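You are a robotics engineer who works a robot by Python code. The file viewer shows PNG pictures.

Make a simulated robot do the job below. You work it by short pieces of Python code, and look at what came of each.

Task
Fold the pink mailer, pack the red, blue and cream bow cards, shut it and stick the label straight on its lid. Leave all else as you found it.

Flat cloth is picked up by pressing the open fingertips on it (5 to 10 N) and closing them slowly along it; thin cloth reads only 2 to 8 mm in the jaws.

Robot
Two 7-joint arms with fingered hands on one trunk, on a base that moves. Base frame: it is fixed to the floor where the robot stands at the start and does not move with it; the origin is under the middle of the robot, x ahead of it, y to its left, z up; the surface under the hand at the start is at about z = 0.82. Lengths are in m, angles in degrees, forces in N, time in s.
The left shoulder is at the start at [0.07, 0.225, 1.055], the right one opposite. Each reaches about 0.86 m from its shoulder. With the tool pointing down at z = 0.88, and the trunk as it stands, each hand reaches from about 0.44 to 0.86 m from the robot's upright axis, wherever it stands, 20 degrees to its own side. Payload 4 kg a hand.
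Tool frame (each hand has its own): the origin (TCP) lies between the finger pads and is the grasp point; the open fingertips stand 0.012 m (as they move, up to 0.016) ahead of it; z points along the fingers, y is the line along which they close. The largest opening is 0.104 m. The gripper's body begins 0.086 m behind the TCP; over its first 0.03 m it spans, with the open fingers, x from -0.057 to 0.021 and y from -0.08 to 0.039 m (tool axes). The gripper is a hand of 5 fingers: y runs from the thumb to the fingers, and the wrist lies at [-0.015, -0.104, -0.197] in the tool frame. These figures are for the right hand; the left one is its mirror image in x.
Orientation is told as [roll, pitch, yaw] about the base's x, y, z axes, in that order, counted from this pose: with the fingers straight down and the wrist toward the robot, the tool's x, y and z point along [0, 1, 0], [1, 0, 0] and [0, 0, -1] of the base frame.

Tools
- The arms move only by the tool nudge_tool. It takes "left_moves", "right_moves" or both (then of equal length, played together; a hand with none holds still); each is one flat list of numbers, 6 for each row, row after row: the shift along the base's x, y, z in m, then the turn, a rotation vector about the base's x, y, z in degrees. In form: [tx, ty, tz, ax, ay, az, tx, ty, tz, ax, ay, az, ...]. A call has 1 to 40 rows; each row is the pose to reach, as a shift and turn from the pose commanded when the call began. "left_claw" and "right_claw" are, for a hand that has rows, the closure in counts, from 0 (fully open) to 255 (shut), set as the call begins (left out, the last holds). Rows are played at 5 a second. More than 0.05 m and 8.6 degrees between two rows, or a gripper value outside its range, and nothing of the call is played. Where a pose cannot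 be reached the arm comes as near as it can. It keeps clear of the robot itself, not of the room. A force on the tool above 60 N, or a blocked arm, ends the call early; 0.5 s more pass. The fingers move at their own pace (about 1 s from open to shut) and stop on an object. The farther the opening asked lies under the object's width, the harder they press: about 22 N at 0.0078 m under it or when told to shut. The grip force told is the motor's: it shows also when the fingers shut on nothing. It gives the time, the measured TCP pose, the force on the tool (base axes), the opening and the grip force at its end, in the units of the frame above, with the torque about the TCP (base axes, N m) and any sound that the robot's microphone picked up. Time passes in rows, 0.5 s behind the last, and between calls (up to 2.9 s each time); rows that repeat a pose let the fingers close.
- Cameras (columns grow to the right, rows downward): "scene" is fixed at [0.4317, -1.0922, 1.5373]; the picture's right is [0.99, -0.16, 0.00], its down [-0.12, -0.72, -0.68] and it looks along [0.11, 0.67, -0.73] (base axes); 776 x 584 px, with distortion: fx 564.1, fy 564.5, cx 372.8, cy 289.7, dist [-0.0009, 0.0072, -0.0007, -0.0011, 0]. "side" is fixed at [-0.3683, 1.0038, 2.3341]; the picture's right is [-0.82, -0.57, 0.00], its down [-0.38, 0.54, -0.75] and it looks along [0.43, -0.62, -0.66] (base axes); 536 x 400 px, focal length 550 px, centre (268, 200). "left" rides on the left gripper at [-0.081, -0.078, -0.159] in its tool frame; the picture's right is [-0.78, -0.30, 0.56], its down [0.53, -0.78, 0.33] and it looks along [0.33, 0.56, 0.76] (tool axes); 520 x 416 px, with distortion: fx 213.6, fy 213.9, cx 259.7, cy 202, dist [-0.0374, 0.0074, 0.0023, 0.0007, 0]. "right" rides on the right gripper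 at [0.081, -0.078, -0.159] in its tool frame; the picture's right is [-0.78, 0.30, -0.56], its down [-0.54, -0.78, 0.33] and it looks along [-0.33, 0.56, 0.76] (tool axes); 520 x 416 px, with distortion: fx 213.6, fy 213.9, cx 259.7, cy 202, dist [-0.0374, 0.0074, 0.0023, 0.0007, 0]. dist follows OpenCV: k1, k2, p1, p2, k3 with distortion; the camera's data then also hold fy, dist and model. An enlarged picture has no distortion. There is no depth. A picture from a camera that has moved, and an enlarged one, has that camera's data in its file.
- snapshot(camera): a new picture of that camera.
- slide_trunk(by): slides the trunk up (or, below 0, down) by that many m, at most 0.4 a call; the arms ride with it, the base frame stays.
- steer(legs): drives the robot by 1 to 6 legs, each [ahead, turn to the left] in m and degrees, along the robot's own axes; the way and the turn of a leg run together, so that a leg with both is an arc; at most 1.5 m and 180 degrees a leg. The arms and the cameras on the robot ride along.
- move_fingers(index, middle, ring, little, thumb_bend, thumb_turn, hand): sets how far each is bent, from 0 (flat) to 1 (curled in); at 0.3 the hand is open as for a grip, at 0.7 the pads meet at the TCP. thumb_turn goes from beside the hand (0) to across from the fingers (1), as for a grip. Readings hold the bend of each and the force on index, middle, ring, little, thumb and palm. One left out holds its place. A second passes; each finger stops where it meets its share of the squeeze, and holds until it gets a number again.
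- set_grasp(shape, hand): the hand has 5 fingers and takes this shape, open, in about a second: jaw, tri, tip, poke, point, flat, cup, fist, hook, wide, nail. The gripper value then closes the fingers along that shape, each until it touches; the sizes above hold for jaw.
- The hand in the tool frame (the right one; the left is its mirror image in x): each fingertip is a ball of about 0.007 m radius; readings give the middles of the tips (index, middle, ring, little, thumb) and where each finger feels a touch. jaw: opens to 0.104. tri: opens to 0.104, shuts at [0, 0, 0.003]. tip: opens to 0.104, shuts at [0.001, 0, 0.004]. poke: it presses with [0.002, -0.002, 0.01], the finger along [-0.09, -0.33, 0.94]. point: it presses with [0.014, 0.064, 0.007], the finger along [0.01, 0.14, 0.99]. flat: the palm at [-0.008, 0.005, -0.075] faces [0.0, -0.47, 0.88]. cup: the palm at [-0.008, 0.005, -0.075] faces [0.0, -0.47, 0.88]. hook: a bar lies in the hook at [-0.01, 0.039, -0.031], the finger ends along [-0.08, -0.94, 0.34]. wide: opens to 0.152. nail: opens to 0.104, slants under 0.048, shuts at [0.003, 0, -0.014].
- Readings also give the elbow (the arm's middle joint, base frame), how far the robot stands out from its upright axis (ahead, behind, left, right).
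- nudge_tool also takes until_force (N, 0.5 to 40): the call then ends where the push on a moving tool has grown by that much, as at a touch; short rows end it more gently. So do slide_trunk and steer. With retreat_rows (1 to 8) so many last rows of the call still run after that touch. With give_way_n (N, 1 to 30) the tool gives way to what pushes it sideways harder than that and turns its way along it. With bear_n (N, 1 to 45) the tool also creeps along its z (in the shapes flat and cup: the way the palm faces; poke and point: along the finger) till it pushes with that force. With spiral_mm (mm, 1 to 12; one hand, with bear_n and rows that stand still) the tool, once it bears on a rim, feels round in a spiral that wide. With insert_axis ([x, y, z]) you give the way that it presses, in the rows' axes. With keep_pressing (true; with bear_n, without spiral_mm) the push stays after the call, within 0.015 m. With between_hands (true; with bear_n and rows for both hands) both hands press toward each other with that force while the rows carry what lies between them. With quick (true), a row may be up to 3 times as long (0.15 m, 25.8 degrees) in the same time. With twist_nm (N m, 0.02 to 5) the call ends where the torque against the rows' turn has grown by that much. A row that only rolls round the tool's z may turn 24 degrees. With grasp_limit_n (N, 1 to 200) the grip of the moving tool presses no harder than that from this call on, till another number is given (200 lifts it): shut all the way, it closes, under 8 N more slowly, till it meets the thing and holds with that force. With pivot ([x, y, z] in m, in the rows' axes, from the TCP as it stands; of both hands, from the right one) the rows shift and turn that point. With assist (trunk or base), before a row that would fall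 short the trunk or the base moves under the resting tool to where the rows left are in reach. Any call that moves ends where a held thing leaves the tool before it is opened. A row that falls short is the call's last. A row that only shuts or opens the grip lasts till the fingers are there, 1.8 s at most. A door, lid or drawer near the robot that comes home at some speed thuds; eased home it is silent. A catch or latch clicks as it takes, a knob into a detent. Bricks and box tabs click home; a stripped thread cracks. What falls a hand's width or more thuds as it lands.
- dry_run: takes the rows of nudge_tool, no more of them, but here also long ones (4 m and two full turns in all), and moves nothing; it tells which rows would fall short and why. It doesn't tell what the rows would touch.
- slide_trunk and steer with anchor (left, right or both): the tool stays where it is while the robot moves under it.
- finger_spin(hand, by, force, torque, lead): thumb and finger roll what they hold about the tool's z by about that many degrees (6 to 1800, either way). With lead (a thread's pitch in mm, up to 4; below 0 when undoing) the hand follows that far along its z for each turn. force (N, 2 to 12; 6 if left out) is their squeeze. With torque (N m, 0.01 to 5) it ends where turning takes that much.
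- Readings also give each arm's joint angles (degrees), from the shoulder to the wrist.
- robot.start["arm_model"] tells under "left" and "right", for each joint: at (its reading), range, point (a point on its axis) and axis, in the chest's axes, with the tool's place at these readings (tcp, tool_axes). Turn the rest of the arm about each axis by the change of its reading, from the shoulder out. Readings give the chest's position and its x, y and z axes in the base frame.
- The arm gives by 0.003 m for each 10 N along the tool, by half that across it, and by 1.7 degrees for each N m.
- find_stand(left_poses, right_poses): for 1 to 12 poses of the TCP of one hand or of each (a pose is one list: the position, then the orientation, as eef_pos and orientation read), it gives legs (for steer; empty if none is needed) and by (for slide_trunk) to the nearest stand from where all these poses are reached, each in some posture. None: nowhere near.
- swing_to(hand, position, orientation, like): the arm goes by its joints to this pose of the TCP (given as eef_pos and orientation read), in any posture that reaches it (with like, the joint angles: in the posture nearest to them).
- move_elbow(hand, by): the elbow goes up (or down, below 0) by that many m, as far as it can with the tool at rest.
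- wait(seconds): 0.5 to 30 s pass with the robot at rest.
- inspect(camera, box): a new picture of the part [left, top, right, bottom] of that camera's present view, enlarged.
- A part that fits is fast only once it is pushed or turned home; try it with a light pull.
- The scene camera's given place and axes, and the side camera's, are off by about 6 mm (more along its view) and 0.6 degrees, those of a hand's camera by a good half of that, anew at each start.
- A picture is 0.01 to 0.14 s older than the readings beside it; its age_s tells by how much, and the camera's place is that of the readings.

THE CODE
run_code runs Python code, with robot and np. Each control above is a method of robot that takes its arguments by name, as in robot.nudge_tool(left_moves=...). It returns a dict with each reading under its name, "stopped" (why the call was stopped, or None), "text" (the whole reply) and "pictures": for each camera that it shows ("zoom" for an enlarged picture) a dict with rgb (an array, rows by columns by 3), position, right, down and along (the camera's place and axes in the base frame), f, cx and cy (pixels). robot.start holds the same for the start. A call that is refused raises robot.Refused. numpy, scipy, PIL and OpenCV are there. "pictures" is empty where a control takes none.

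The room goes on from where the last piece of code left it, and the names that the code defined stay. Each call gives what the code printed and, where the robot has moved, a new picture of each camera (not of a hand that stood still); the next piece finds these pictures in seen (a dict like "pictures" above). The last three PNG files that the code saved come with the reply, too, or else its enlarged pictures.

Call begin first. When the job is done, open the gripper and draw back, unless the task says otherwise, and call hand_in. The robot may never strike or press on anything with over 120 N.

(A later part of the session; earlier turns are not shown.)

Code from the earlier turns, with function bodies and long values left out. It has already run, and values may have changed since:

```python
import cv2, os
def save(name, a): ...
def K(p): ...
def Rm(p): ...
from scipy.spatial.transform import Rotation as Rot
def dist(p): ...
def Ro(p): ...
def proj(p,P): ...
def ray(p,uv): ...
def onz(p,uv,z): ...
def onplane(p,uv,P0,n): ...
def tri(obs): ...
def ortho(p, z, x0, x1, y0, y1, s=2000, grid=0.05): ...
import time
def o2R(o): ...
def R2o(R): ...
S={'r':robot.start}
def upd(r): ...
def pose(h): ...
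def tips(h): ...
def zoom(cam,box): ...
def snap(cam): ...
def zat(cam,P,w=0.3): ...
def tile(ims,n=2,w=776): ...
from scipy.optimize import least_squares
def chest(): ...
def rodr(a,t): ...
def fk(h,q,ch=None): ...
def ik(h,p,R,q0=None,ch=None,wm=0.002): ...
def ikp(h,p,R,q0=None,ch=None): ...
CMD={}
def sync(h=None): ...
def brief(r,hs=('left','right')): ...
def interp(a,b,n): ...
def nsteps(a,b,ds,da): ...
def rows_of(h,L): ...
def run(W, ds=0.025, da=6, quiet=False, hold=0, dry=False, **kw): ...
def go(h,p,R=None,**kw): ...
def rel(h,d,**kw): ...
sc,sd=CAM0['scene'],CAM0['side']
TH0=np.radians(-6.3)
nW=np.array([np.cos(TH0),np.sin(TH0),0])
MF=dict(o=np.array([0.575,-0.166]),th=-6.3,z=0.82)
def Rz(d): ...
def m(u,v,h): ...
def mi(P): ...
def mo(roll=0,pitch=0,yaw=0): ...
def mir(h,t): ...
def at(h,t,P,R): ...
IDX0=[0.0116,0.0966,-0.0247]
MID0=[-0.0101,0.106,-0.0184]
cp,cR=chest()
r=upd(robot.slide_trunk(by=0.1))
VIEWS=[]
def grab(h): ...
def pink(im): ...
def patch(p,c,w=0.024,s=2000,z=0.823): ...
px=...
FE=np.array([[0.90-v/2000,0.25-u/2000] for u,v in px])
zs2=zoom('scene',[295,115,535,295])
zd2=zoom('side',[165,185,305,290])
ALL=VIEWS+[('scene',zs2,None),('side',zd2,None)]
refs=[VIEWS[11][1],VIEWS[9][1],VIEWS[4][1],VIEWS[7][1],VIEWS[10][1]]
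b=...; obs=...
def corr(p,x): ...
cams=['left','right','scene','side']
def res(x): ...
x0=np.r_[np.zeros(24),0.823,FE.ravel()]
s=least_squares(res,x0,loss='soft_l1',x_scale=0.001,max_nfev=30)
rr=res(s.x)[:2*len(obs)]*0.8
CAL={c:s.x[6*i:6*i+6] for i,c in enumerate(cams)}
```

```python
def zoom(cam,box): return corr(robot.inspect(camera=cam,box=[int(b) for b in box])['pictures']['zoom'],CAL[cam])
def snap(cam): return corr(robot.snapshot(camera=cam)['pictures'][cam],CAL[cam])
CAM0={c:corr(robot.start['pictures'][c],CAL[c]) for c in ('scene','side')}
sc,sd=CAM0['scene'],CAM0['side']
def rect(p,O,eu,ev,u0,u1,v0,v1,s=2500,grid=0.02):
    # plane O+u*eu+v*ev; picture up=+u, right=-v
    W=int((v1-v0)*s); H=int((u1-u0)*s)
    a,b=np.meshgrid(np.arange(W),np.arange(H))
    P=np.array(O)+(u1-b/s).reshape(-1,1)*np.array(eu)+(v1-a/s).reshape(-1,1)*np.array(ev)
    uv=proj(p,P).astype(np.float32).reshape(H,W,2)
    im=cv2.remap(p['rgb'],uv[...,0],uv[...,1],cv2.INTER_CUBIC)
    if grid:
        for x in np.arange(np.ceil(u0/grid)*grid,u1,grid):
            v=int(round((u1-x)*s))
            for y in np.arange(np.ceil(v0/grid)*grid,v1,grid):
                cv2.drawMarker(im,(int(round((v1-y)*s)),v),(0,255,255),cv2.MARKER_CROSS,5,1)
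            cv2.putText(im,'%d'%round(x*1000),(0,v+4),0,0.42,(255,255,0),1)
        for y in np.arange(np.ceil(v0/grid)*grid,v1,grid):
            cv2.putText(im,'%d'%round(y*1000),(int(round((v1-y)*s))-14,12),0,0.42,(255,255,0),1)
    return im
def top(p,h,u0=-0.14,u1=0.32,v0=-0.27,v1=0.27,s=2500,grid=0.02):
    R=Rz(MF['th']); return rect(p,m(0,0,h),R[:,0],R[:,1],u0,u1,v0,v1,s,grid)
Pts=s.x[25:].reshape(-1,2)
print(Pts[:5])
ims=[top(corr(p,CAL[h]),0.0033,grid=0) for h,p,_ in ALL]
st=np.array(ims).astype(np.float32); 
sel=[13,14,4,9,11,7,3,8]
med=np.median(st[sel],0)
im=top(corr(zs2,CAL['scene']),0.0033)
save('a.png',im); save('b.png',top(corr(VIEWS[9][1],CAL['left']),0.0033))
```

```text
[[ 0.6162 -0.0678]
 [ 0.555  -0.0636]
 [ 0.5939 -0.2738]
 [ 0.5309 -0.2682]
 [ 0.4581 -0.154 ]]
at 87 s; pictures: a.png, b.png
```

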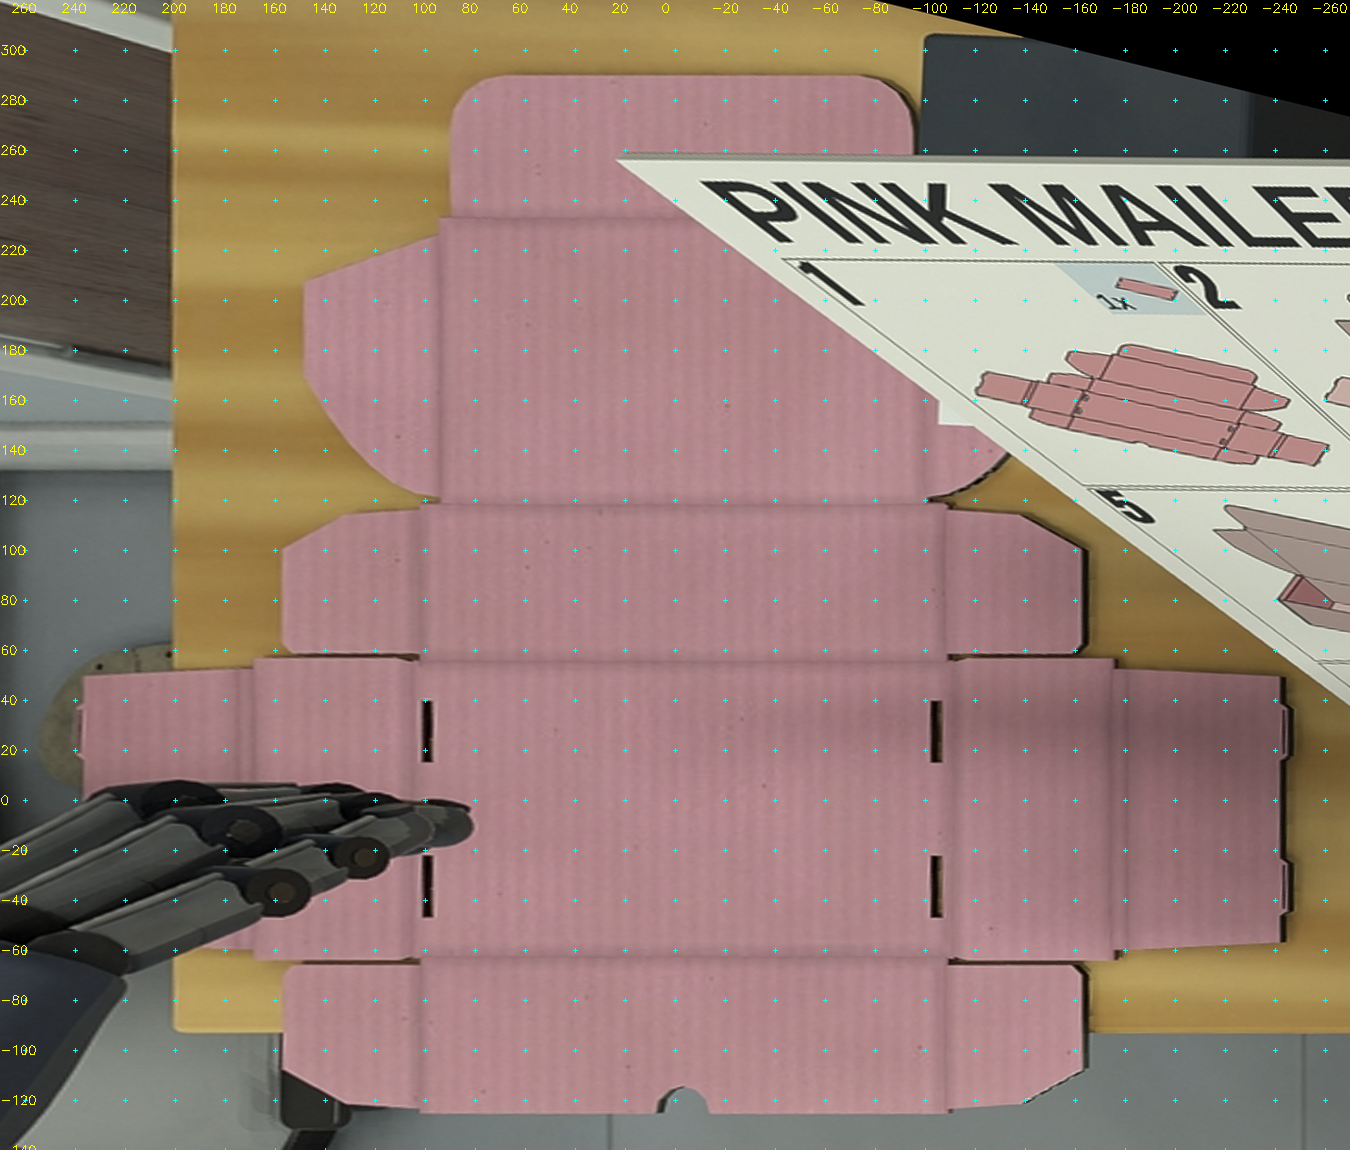

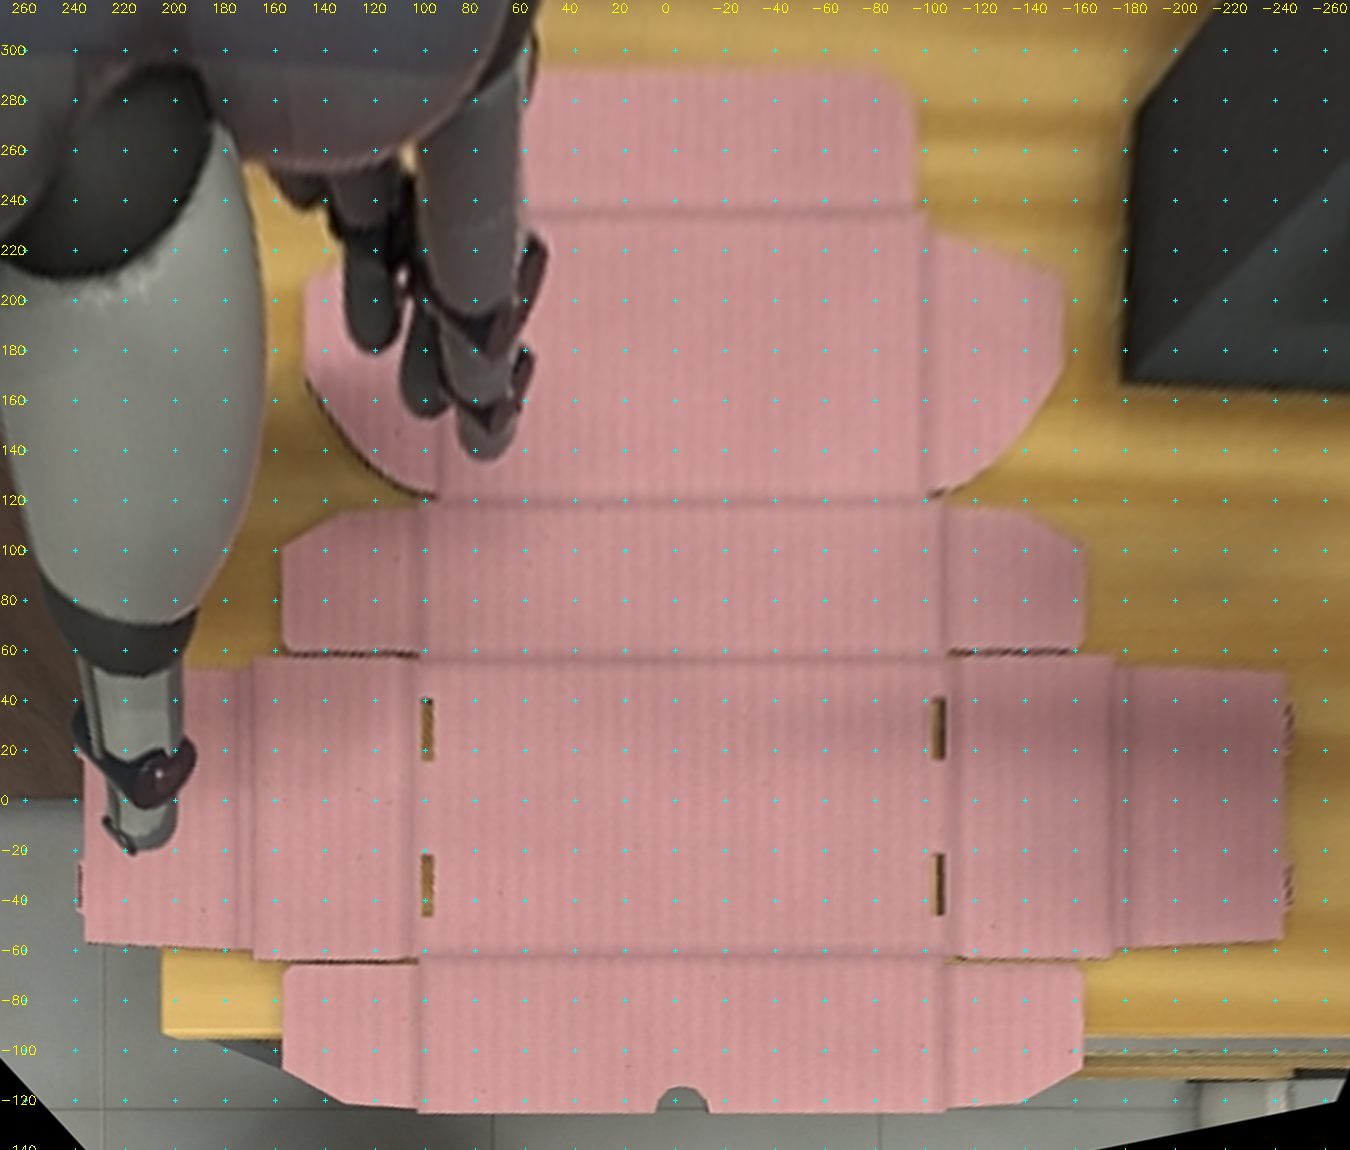

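```python
o=m(-0.0032,-0.0027,0); MF['o']=o[:2]; TF=dict(MF); TF['o']=o[:2].copy(); print(MF)
def t_(u,v,h): return np.r_[TF['o'],TF['z']]+Rz(TF['th'])@np.array([u,v,h])
def ti(P): return (np.asarray(P)-np.r_[TF['o'],TF['z']])@Rz(TF['th'])
# panels: parent, hinge point (u,v mm, flat), outward direction, outline (flat mm)
PAN={'base':(None,None,None,[(-59.3,-108.3),(59.3,-108.3),(59.3,108.3),(-59.3,108.3)]),
 'F':('base',(-59.3,0),(-1,0),[(-59.3,-104.5),(-121.8,-104.5),(-121.8,-10),(-112,0),(-121.8,10),(-121.8,104.5),(-59.3,104.5)]),
 'B':('base',(59.3,0),(1,0),[(59.3,-104.5),(121.8,-104.5),(121.8,104.5),(59.3,104.5)]),
 'lid':('B',(121.8,0),(1,0),[(121.8,-96.5),(237,-96.5),(237,96.5),(121.8,96.5)]),
 'tuck':('lid',(237,0),(1,0),[(237,-92.5),(275,-92.5),(288,-86),(293.5,-72),(293.5,72),(288,86),(275,92.5),(237,92.5)])}
for n,g in (('L',1),('R',-1)):
    PAN['eF'+n]=('F',(0,104.5*g),(0,g),[(-62.5,104.5*g),(-62.5,157*g),(-65,160*g),(-105,160*g),(-118,135*g),(-120,104.5*g)])
    PAN['eB'+n]=('B',(0,104.5*g),(0,g),[(62.5,104.5*g),(62.5,157*g),(65,160*g),(104,160*g),(117.5,135*g),(120,104.5*g)])
    PAN['d'+n]=('lid',(0,96.5*g),(0,g),[(124,96.5*g),(127,110*g),(136,125*g),(153,141*g),(172,151.5*g),(210,151.5*g),(230,96.5*g)])
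    PAN['o'+n]=('base',(0,108.3*g),(0,g),[(-60.5,108.3*g),(-60.5,171.5*g),(60.5,171.5*g),(60.5,108.3*g)])
    PAN['s'+n]=('o'+n,(0,171.5*g),(0,g),[(-56.5,171.5*g),(-56.5,177.5*g),(56.5,177.5*g),(56.5,171.5*g)])
    PAN['i'+n]=('s'+n,(0,177.5*g),(0,g),[(-56.5,177.5*g),(-53,239.5*g),(53,239.5*g),(56.5,177.5*g)])
ANG={k:0. for k in PAN}; HZ=0.002
def ptf(k,A=None):
    A=A or ANG; par,hp,d,_=PAN[k]
    if par is None: return np.eye(3),np.zeros(3)
    R,t=ptf(par,A); c=np.array([hp[0]/1e3,hp[1]/1e3,HZ]); Ri=rodr(np.cross([d[0],d[1],0],[0,0,1]),np.radians(A[k]))
    return R@Ri, R@(c-Ri@c)+t
def pp(k,u,v,n=0,A=None):
    R,t=ptf(k,A); return m(*(R@np.array([u/1e3,v/1e3,HZ+n/1e3])+t))
def overlay(p,A=None,keys=None):
    im=p['rgb'].copy()
    for k in (keys or PAN):
        V=np.array([pp(k,u,v,0,A) for u,v in PAN[k][3]]); 
        for a,b in zip(V,np.roll(V,-1,0)):
            uv=proj(p,np.linspace(a,b,8)); 
            if (uv>-5000).all(): cv2.polylines(im,[np.int32(uv*8)],False,(0,255,0),1,cv2.LINE_AA,3)
    return im
def shape(h,s,w=1.0):
    upd(robot.set_grasp(shape=s,hand=h)); 
    if w: upd(robot.wait(seconds=w))
def fing(h,n=2,**kw):
    for i in range(n): r=upd(robot.move_fingers(hand=h,**kw))
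    return r
shape('left','flat')
go('right',m(0.012,-0.04,0.04),mo(0,0,10),right_claw=125)
r=rel('right',[0,0,-0.035],ds=0.003,until_force=2.5)
print(mi(tips('right')))
```

```text
{'o': array([ 0.5715, -0.1683]), 'th': -6.3, 'z': 0.82}
  right [ 0.5805 -0.209   0.8616] [-0.2, 0.1, 3.7] F [-0.3, 0.0, 0.6] ff [0.0, 0.0, 0.0, 0.0, 0.0, 0.0] op 0.052 q [53, 47, -58, 106, 40, -74, 48]
STOPPED: stopped in row 11 (right hand): the force on the tool changed by as much as was asked; the commanded pose now lies on the row's line, as far along as the tool got
  right [ 0.5775 -0.2097  0.8357] [-0.1, -0.3, 3.8] F [-0.1, 0.1, 0.8] ff [0.7, 0.1, 0.0, 0.0, 0.1, 0.0] op 0.0525 q [50, 47, -59, 105, 37, -71, 49]
[[ 0.0414 -0.0284  0.012 ]
 [ 0.0461 -0.046   0.0127]
 [ 0.0496 -0.0613  0.0149]
 [ 0.053  -0.0764  0.028 ]
 [-0.0228 -0.0468  0.0122]]
at 95 s; pictures: scene, right, left, side
```

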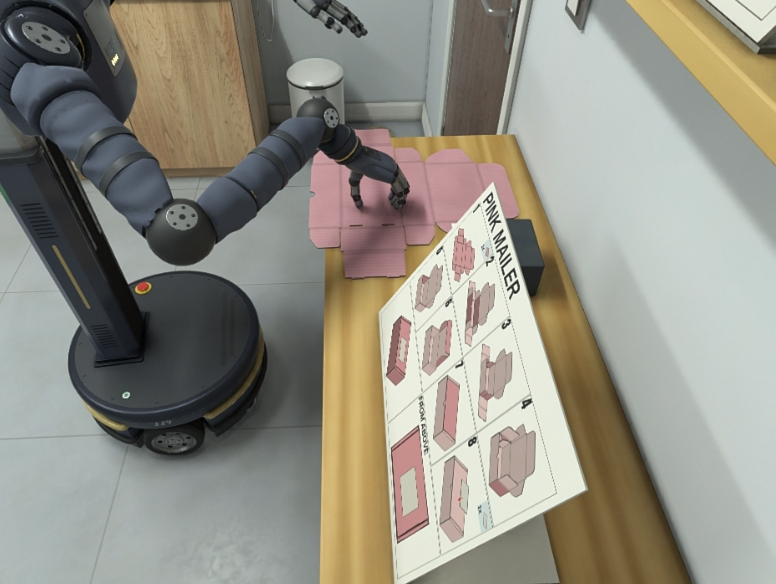

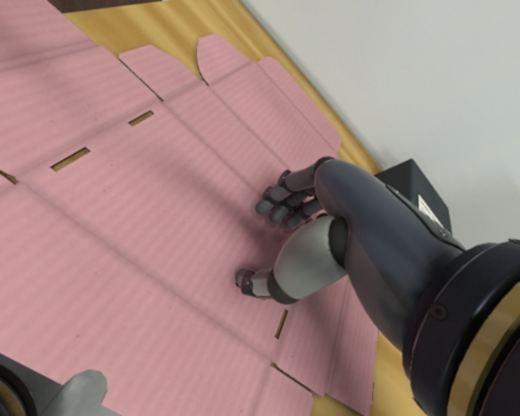

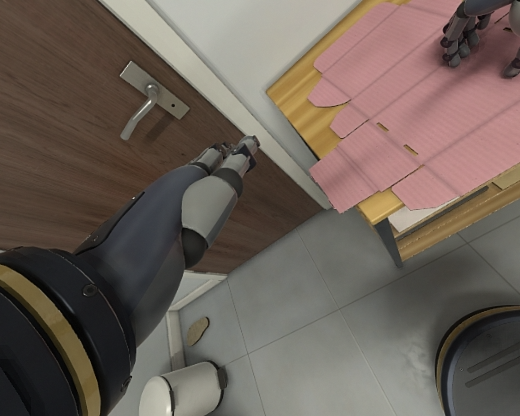

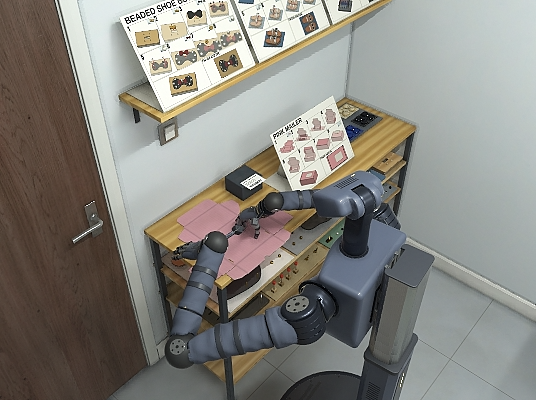

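```python
def press(h,n=6,rows=6):
    r=upd(robot.nudge_tool(**{h+'_moves':[0.]*6*rows},bear_n=n,keep_pressing=True)); sync(h); brief(r,[h]); return r
press('right',6)
Rl=mo(0,-15,0)
W=[at('left',MID0,m(-0.15,0.16,0.08),Rl),at('left',MID0,m(-0.16,0.055,0.0),Rl),at('left',MID0,m(-0.15,0.055,-0.022),Rl)]
run({'left':W},dry=True)
run({'left':W})
print(mi(tips('left')))
go('left',*at('left',MID0,m(-0.104,0.055,-0.022),Rl),ds=0.01)
print(mi(tips('left')))
save('a.png',tile([zat('scene',m(-0.06,0,0.02),0.35),zat('side',m(-0.06,0,0.02),0.4)]))
```

```text
right [ 0.5776 -0.2095  0.8354] [-0.1, -0.4, 3.8] F [0.18, -0.54, 4.96] ff [0.0, 1.9, 0.1, 0.0, 3.4, 0.0] op 0.053 q [50, 47, -59, 105, 37, -70, 49]
left hand would fall short: row 15, 16, 17 (row 15: the arm would meet the robot's body; short by 0.008 m and 0.0 degrees; another posture of the arm reaches the last pose; with assist the robot looks for a place from which the rows are in reach)
left fingertips at the last pose, as now bent (base frame): [[0.415, -0.117, 0.802], [0.429, -0.096, 0.799], [0.422, -0.073, 0.802], [0.399, -0.049, 0.804], [0.368, -0.141, 0.813]]
  off left 0.0688 0.4
  >> left hand out of reach, approached as far as the arm can: row 15 (row 15: the arm would meet the robot's body; short by 0.008 m and 0.0 degrees)
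  left [ 0.3294 -0.0539  0.8068] [0.2, -14.7, -6.3] F [-0.6, -0.1, -0.5] ff [0.1, 0.0, 0.0, 0.0, 0.0, 0.1] op 0.0959 q [44, 10, -100, 126, -10, -113, 91]
[[-0.1666  0.0753  0.0344]
 [-0.1564  0.097   0.0326]
 [-0.1646  0.12    0.0351]
 [-0.1905  0.1413  0.0382]
 [-0.2115  0.0451  0.0462]]
  off left 0.0702 0.4
  left [ 0.3753 -0.0578  0.8077] [0.2, -14.6, -6.3] F [0.9, 0.4, -0.2] ff [0.0, 0.1, 0.0, 0.1, 0.0, 0.0] op 0.0959 q [47, 11, -95, 122, -6, -106, 89]
[[-0.1204  0.0764  0.0352]
 [-0.1102  0.0982  0.0333]
 [-0.1184  0.1211  0.0358]
 [-0.1448  0.1423  0.0382]
 [-0.1654  0.0463  0.047 ]]
at 102 s; pictures: scene, left, side, a.png
```

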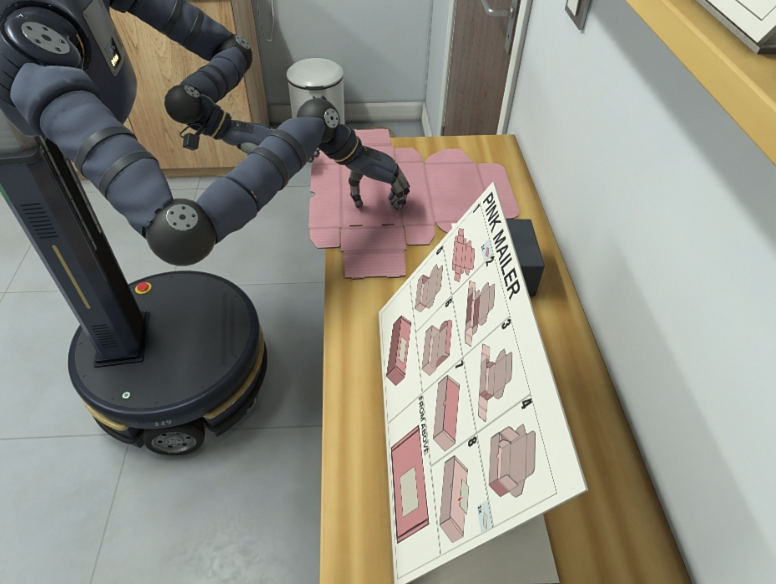

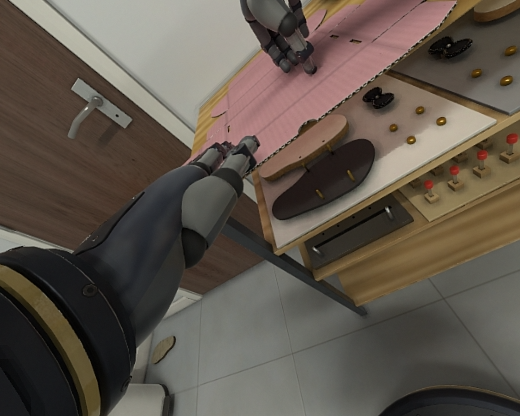

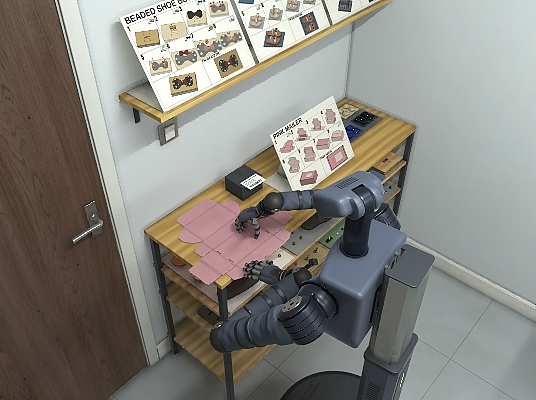

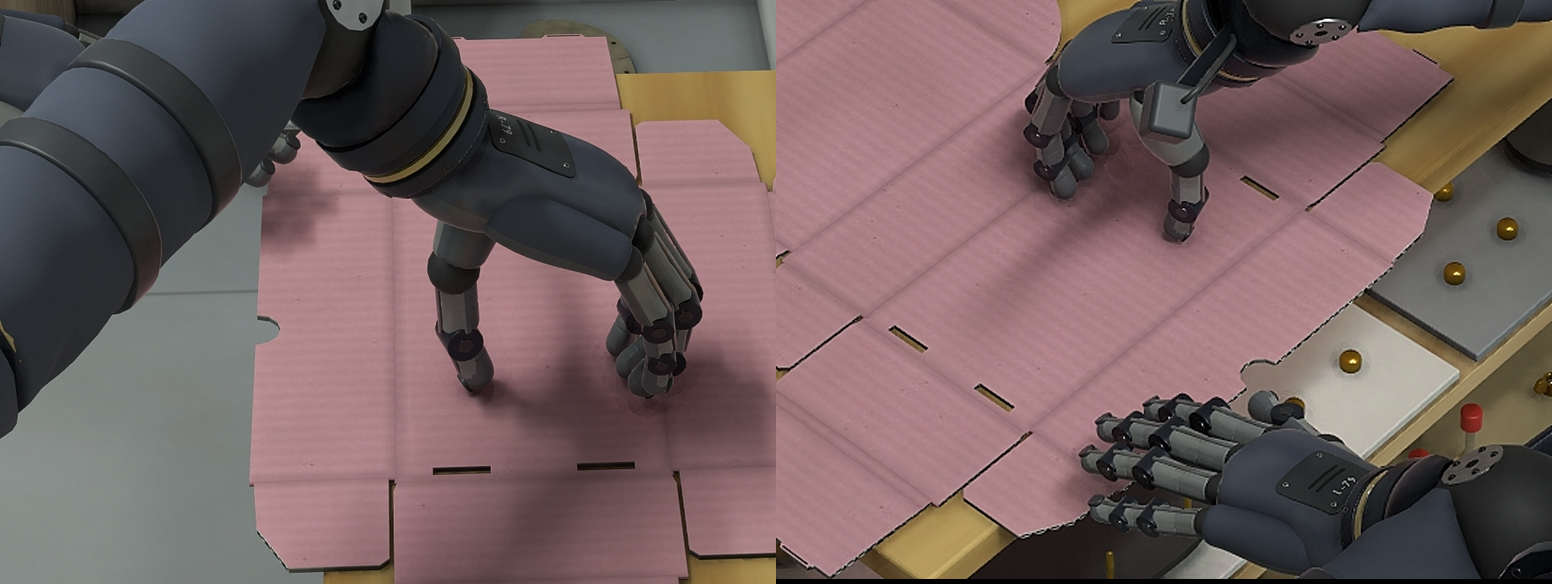

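```python
class Short(Exception): pass
def plan(W,ds,da):
    hs=list(W); n=len(W[hs[0]]); cur={h:CMD[h] for h in hs}; L={h:[] for h in hs}
    for k in range(n):
        nx={h:(np.array(W[h][k][0],float),cur[h][1] if W[h][k][1] is None else W[h][k][1]) for h in hs}
        mm=max(nsteps(cur[h],nx[h],ds,da) for h in hs)
        for h in hs: L[h]+=interp(cur[h],nx[h],mm); cur[h]=nx[h]
    return L
def check(L):
    hs=list(L); N=len(L[hs[0]])
    idx=np.unique(np.linspace(0,N-1,min(N,40)).round().astype(int))
    r=robot.dry_run(**{h+'_moves':rows_of(h,[L[h][i] for i in idx]) for h in hs})
    bad=[l for l in r['text'].split('\n') if 'short' in l]
    return bad
def run(W,ds=0.025,da=6,quiet=False,hold=0,dry=False,chk=True,**kw):
    L=plan(W,ds,da); hs=list(W)
    if chk or dry:
        bad=check(L)
        if dry: print('dry:',bad or 'ok', len(L[hs[0]])); return not bad
        if bad: raise Short(' | '.join(bad))
    for h in hs: L[h]+=[L[h][-1]]*hold
    N=len(L[hs[0]])
    for i in range(0,N,40):
        r=upd(robot.nudge_tool(**{h+'_moves':rows_of(h,L[h][i:i+40]) for h in hs},**kw))
        fell='out of reach' in r['text']
        for h in hs:
            tgt=L[h][min(i+39,N-1)]; me=pose(h)
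            off=np.linalg.norm(me[0]-tgt[0]); ang=np.degrees(Rot.from_matrix(me[1]@tgt[1].T).magnitude())
            if r['stopped'] or fell or 'bear_n' in kw or 'give_way_n' in kw: CMD[h]=me
            else:
                # free hand: take the measured pose as the base, so that errors do not add up
                free=np.linalg.norm(r[h+'_wrist_force'])<2 and max(r[h+'_finger forces'])<1
                CMD[h]=me if (free and off>0.002) else tgt
                if off>0.003 or ang>1.5: print('  off',h,round(off,4),round(ang,1))
        if r['stopped'] or fell: break
    if not quiet or r['stopped'] or fell: brief(r,hs)
    if fell: raise Short('fell short')
    if r['stopped'] and 'until_force' not in kw: raise Short('stopped')
    return r
sync('left')
for yaw,pit in((-30,-12),(-35,-15),(-25,-5)):
    Rl=mo(0,pit,yaw)
    W=[at('left',MID0,m(-0.135,0.09,0.03),Rl),at('left',MID0,m(-0.14,0.07,-0.024),Rl),at('left',MID0,m(-0.104,0.05,-0.024),Rl)]
    run({'left':W},dry=True)
    p,R=W[-1]; print(mi(p+np.array(S['r']['left_fingertips'])@R.T))
```

```text
dry: ok 11
[[-0.1245  0.0366 -0.0205]
 [-0.1049  0.0503 -0.0229]
 [-0.1004  0.0743 -0.0201]
 [-0.1125  0.1057 -0.0166]
 [-0.178   0.0327 -0.0065]]
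dry: ok 11
[[-0.1258  0.0385 -0.0211]
 [-0.1049  0.0504 -0.0229]
 [-0.0985  0.074  -0.0206]
 [-0.1079  0.1064 -0.0184]
 [-0.1799  0.0397 -0.0095]]
dry: ok 10
[[-0.1228  0.0346 -0.0192]
 [-0.1048  0.0502 -0.0228]
 [-0.102   0.0742 -0.019 ]
 [-0.1163  0.1043 -0.0123]
 [-0.1739  0.0252  0.0001]]
at 102 s; pictures: scene, side
```

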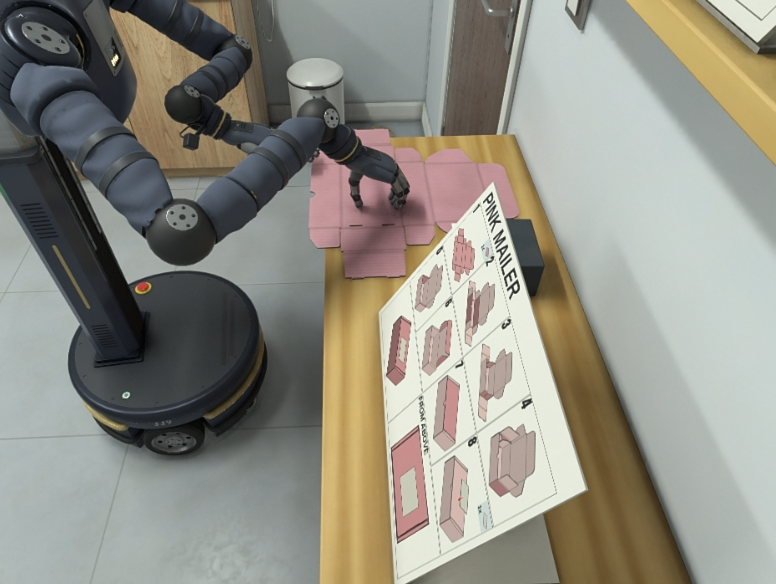

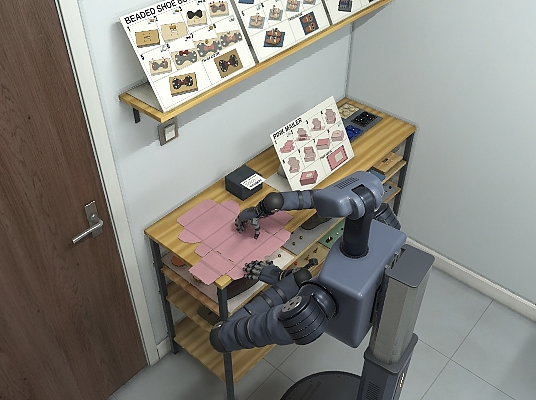

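```python
Rl=mo(0,-10,-23)
W=[at('left',MID0,m(-0.142,0.09,0.035),Rl),at('left',MID0,m(-0.142,0.06,-0.024),Rl),at('left',MID0,m(-0.125,0.04,-0.024),Rl),at('left',MID0,m(-0.105,0.04,-0.024),Rl)]
run({'left':W},ds=0.015); print(mi(tips('left')))
def arcF(a,r=0.045,off=0.0095,v=0.04):
    a=np.radians(a); return m(-0.0593-r*np.cos(a)-off*np.sin(a),v,0.002+r*np.sin(a)-off*np.cos(a))
W=[at('left',MID0,m(-0.105,0.04,0.012),Rl)]+[at('left',MID0,arcF(a),Rl) for a in (30,40,50,60)]
run({'left':W},ds=0.006,hold=3); brief(S['r'],['right']); print(mi(tips('left')))
ANG['F']=60
z1=zat('scene',m(-0.06,0,0.02),0.35); z2=zat('side',m(-0.06,0,0.02),0.4)
save('a.png',tile([overlay(z1),overlay(z2)]))
```

```text
left [ 0.3782 -0.0763  0.7595] [-0.3, -10.0, -29.3] F [-0.6, -0.5, -0.4] ff [0.0, 0.0, 1.0, 0.0, 0.0, 0.1] op 0.0959 q [51, 18, -99, 118, 2, -77, 78]
[[-0.1237  0.0243 -0.0201]
 [-0.106   0.0403 -0.0229]
 [-0.106   0.0643 -0.0205]
 [-0.1203  0.0953 -0.0162]
 [-0.1759  0.0138 -0.0044]]
  left [ 0.3911 -0.0776  0.8181] [-0.5, -9.8, -29.1] F [-2.01, 1.21, -3.24] ff [0.1, 0.1, 3.4, 0.1, 0.0, 0.0] op 0.0959 q [57, 18, -93, 122, 11, -82, 75]
  right [ 0.5795 -0.2098  0.8434] [0.2, 0.1, 3.7] F [2.66, 0.73, 6.56] ff [0.6, 0.1, 0.0, 0.0, 4.9, 0.0] op 0.0544 q [50, 47, -58, 105, 38, -72, 48]
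[[-0.1105  0.0247  0.0383]
 [-0.0915  0.041   0.0338]
 [-0.0912  0.0654  0.0386]
 [-0.1072  0.0957  0.042 ]
 [-0.1625  0.0141  0.0542]]
at 109 s; pictures: scene, right, left, side, a.png
```

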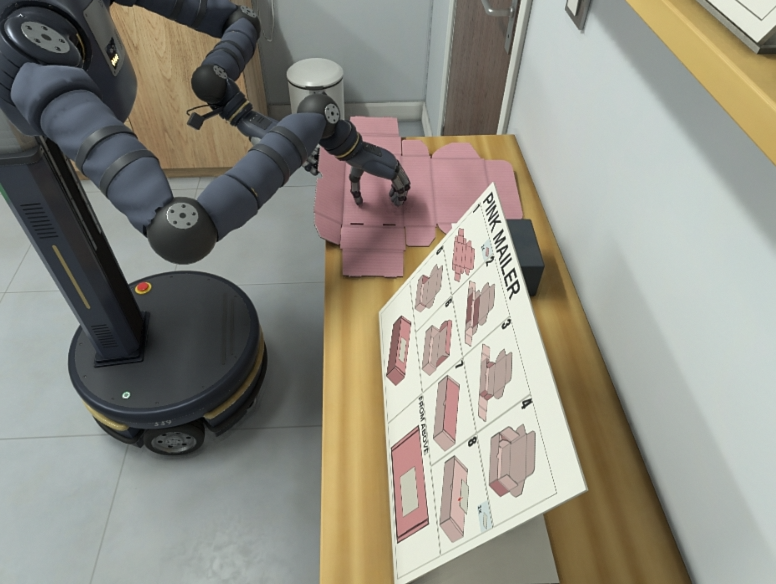

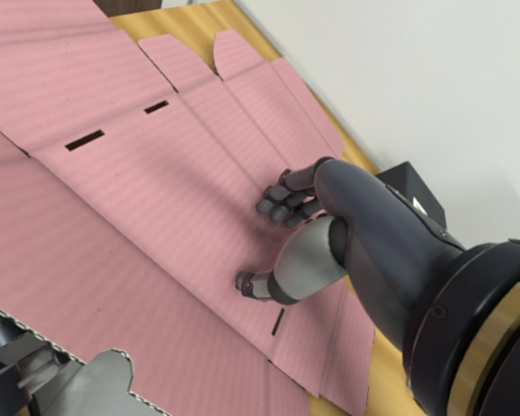

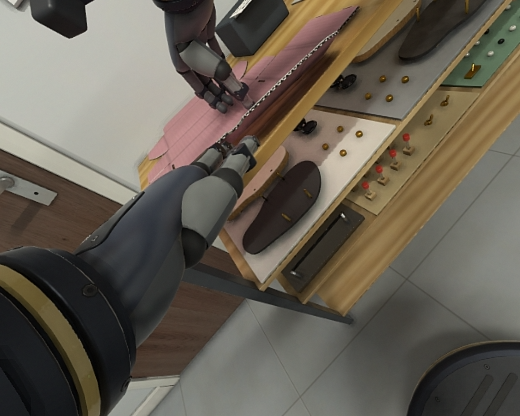

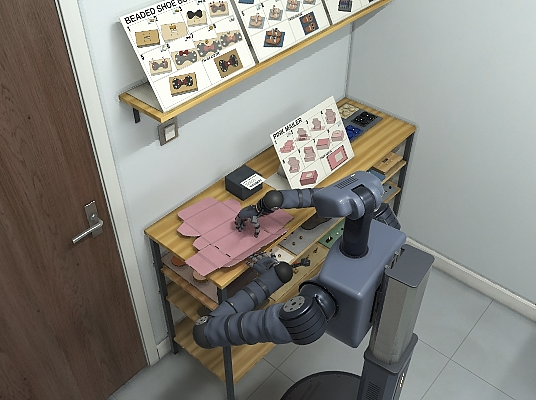

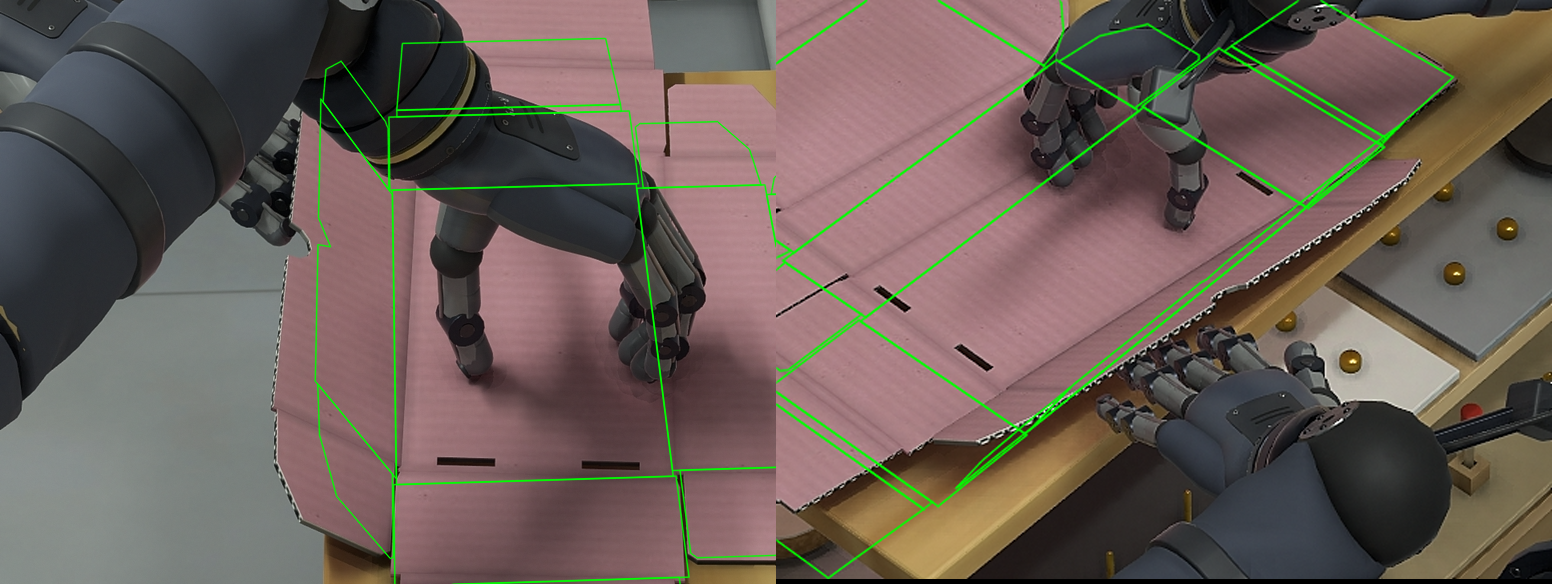

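```python
W=[at('left',MID0,m(-0.108,0.04,0.018),Rl),at('left',MID0,m(-0.14,0.04,0.0),Rl)]
run({'left':W},ds=0.006,hold=3); brief(S['r'],['right'])
ANG['F']=15
def look(P=None,w=0.35,ov=True,cams=('scene','side'),name='a.png',n=2):
    P=m(0,0,0.03) if P is None else P
    Z={c:(zat(c,P,w if c=='scene' else w*1.15) if c in CAM0 else snap(c)) for c in cams}
    save(name,tile([overlay(z) if ov else z['rgb'] for z in Z.values()],n)); return Z
Z=look(m(-0.04,0,0.02),0.42,cams=('scene','side','left','right'))
```

```text
left [ 0.3432 -0.0726  0.7827] [-0.3, -10.0, -29.3] F [0.02, -0.2, -0.01] ff [0.0, 0.1, 0.1, 0.1, 0.0, 0.0] op 0.0959 q [51, 18, -100, 125, 1, -85, 79]
  right [ 0.5784 -0.2088  0.8347] [0.1, 0.0, 3.7] F [0.04, -0.58, 5.07] ff [3.9, 0.9, 0.0, 0.0, 0.8, 0.0] op 0.0527 q [50, 46, -58, 105, 37, -71, 49]
at 112 s; pictures: scene, right, left, side, a.png
```

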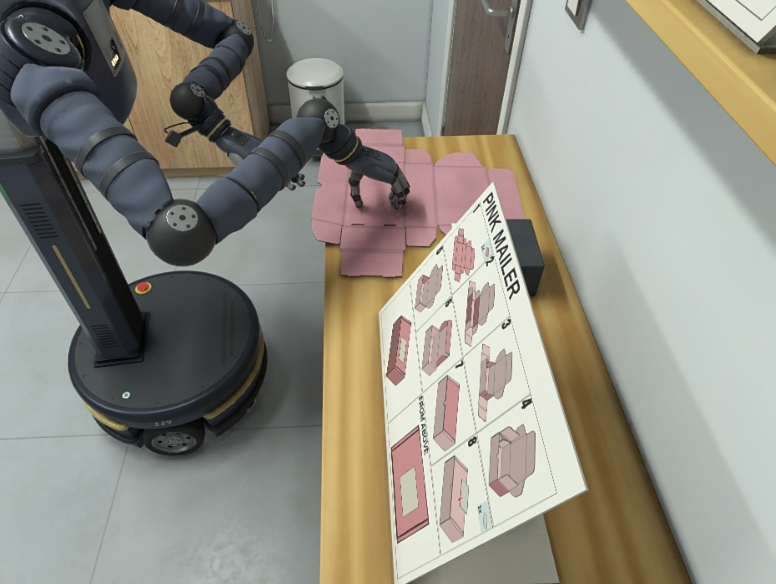

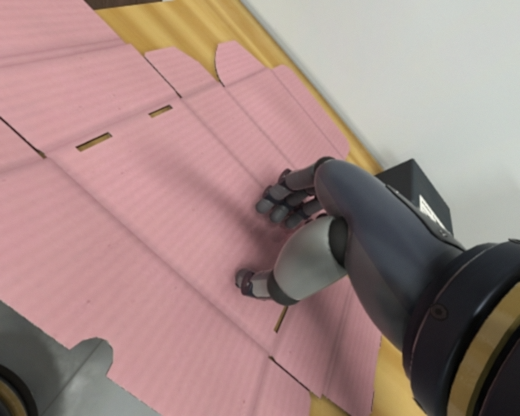

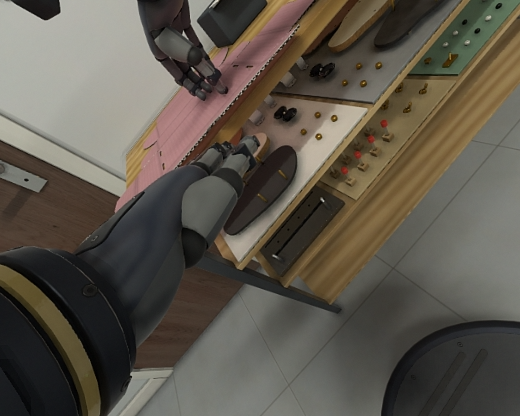

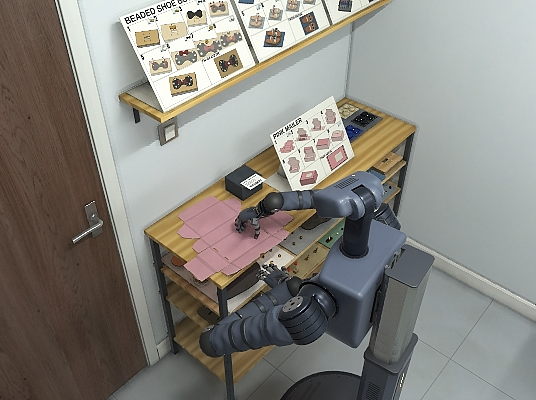

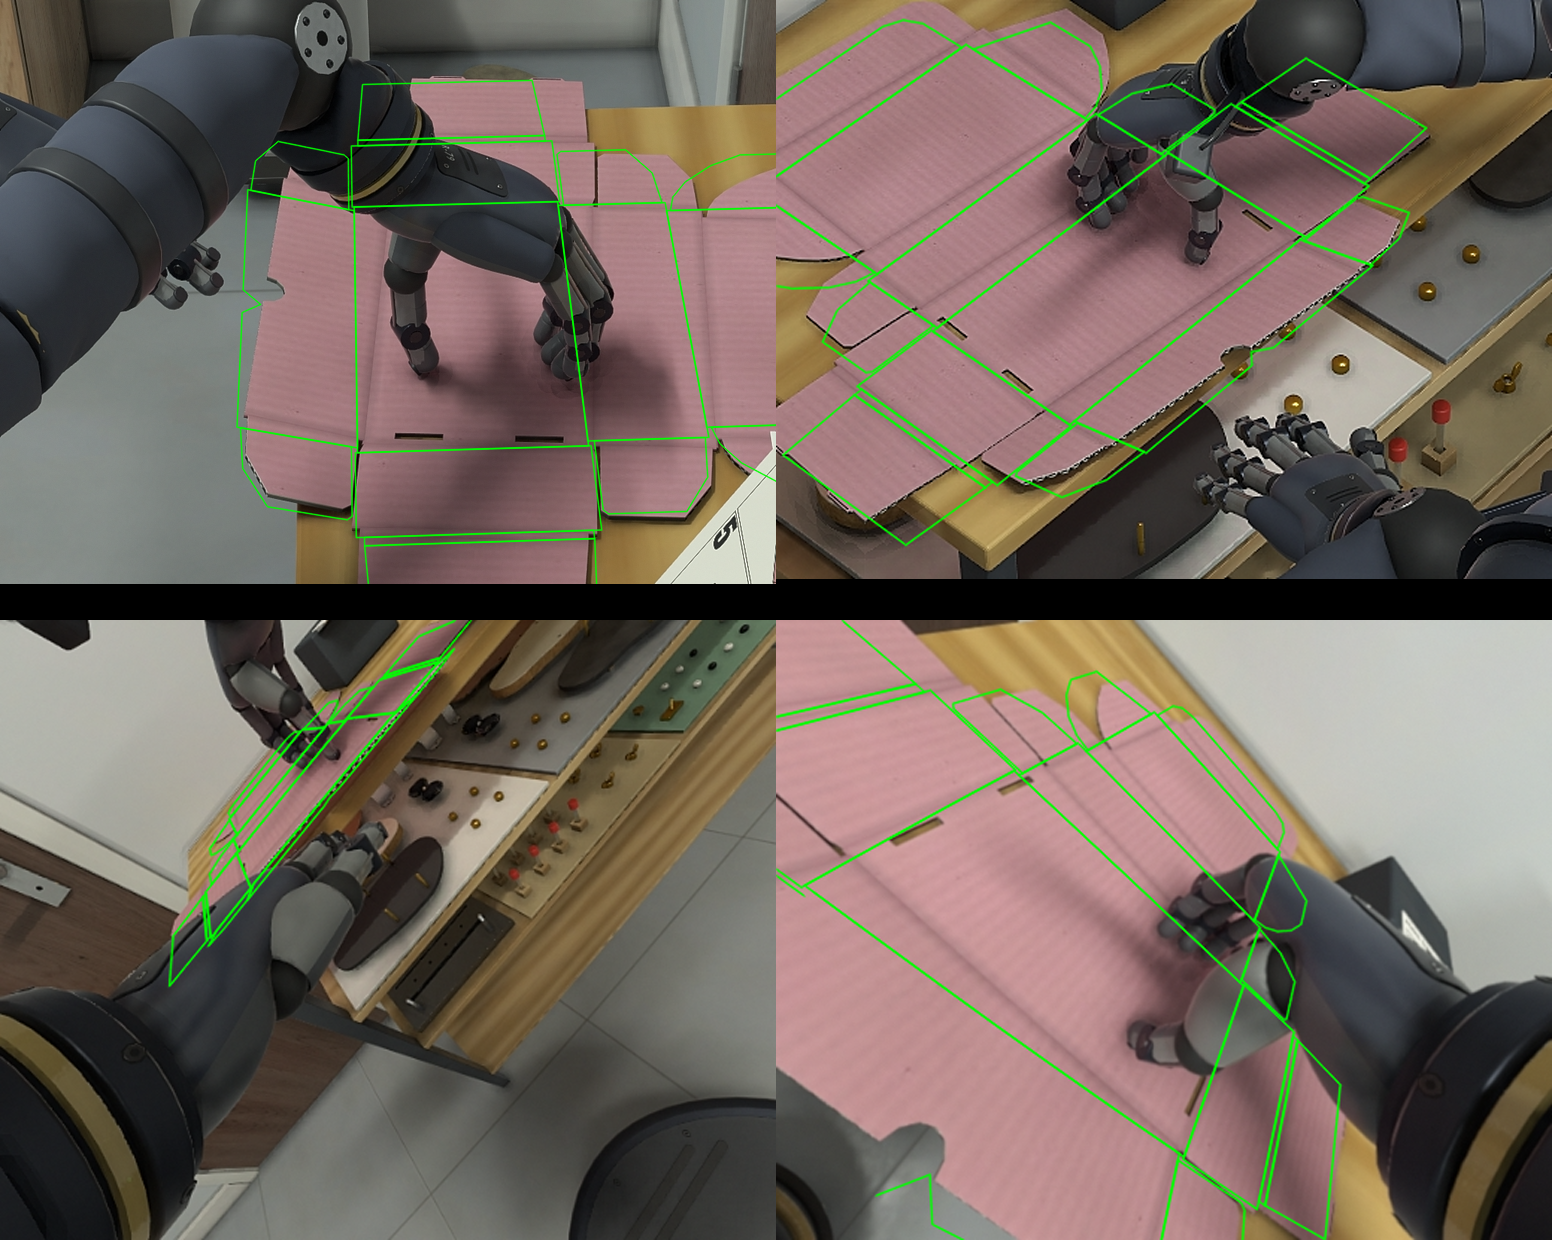

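```python
from scipy.optimize import minimize
def classes(p):
    a=cv2.GaussianBlur(p['rgb'],(3,3),0.7).astype(np.float32)+1; r,g,b=a[...,0],a[...,1],a[...,2]
    pk=((r-g)/(r+g)>0.075)&(b/g>0.88)&(r>62)&((r-g)/(r+g)<0.33)&(r>b*1.12)
    wood=(b/g<0.75)&(r>g)&(r>60)
    light=(~pk)&(~wood)&(g>118)
    return (-1.0*pk+1.0*wood+0.6*light+0.12*((~pk)&(~wood)&(~light))).astype(np.float32)
def polys(A=None):
    out={}; T={}
    O=np.r_[MF['o'],MF['z']]; RZ=Rz(MF['th'])
    for k in PAN:
        R,t=ptf(k,A); V=np.array([(u/1e3,v/1e3,HZ) for u,v in PAN[k][3]])
        out[k]=O+(V@R.T+t)@RZ.T
    return out
def sil(p,PL,Rc):
    im=np.zeros(p['rgb'].shape[:2],np.uint8)
    for V in PL.values():
        c=(V-p['position'])@Rc.T
        if (c[:,2]<0.02).any(): continue
        uv=np.c_[p['f']*c[:,0]/c[:,2]+p['cx'],p['f']*c[:,1]/c[:,2]+p['cy']]
        cv2.fillPoly(im,[np.int32(np.clip(uv,-5000,5000)*16)],255,cv2.LINE_AA,4)
    return im
def views(P=None,w=0.6,hands=('left','right')):
    P=m(0.04,0,0.04) if P is None else P
    return [zat('scene',P,w),zat('side',P,w*1.1)]+[zoom(h,[0,0,520,416]) for h in hands]
def fit(V,keys=(),pos=True,steps=(8,4,2,1,0.5),show=True):
    C=[classes(p) for p in V]; RC=[Ro(p) for p in V]
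    wt=[(np.linalg.norm(m(0,0,0)-p['position'])/p['f']*1000)**2 for p in V]
    names=(['x','y','th'] if pos else [])+list(keys)
    def get(n): return MF['o'][0]*1e3 if n=='x' else MF['o'][1]*1e3 if n=='y' else MF['th'] if n=='th' else ANG[n]
    def put(n,v):
        if n=='x': MF['o']=np.array([v/1e3,MF['o'][1]])
        elif n=='y': MF['o']=np.array([MF['o'][0],v/1e3])
        elif n=='th': MF['th']=v
        else: ANG[n]=v
    def cost():
        PL=polys(); return sum(w*float(np.vdot(sil(p,PL,Rc).astype(np.float32),c)) for p,c,Rc,w in zip(V,C,RC,wt))/255
    best=cost()
    for st in steps:
        for it in range(8):
            ch=False
            for n in names:
                d=st*(1 if n in('x','y') else 0.4 if n=='th' else 1.5)
                for sg in (1,-1):
                    moved=False
                    while True:
                        v=get(n); put(n,v+sg*d); c=cost()
                        if c<best-0.5: best=c; ch=moved=True
                        else: put(n,v); break
                    if moved: break
            if not ch: break
    print('pose',MF['o'],round(MF['th'],1),'table uv',ti(m(0,0,0))[:2],{k:round(v) for k,v in ANG.items() if v})
    if show: save('a.png',tile([overlay(p) for p in V],2))
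t0=time.time(); V=views(hands=('right',)); fit(V,['F']); print(time.time()-t0)
```

```text
pose [ 0.5835 -0.1683] -11.1 table uv [0.0119 0.0013] {'F': 16}
2.518630266189575
at 112 s; pictures: a.png
```

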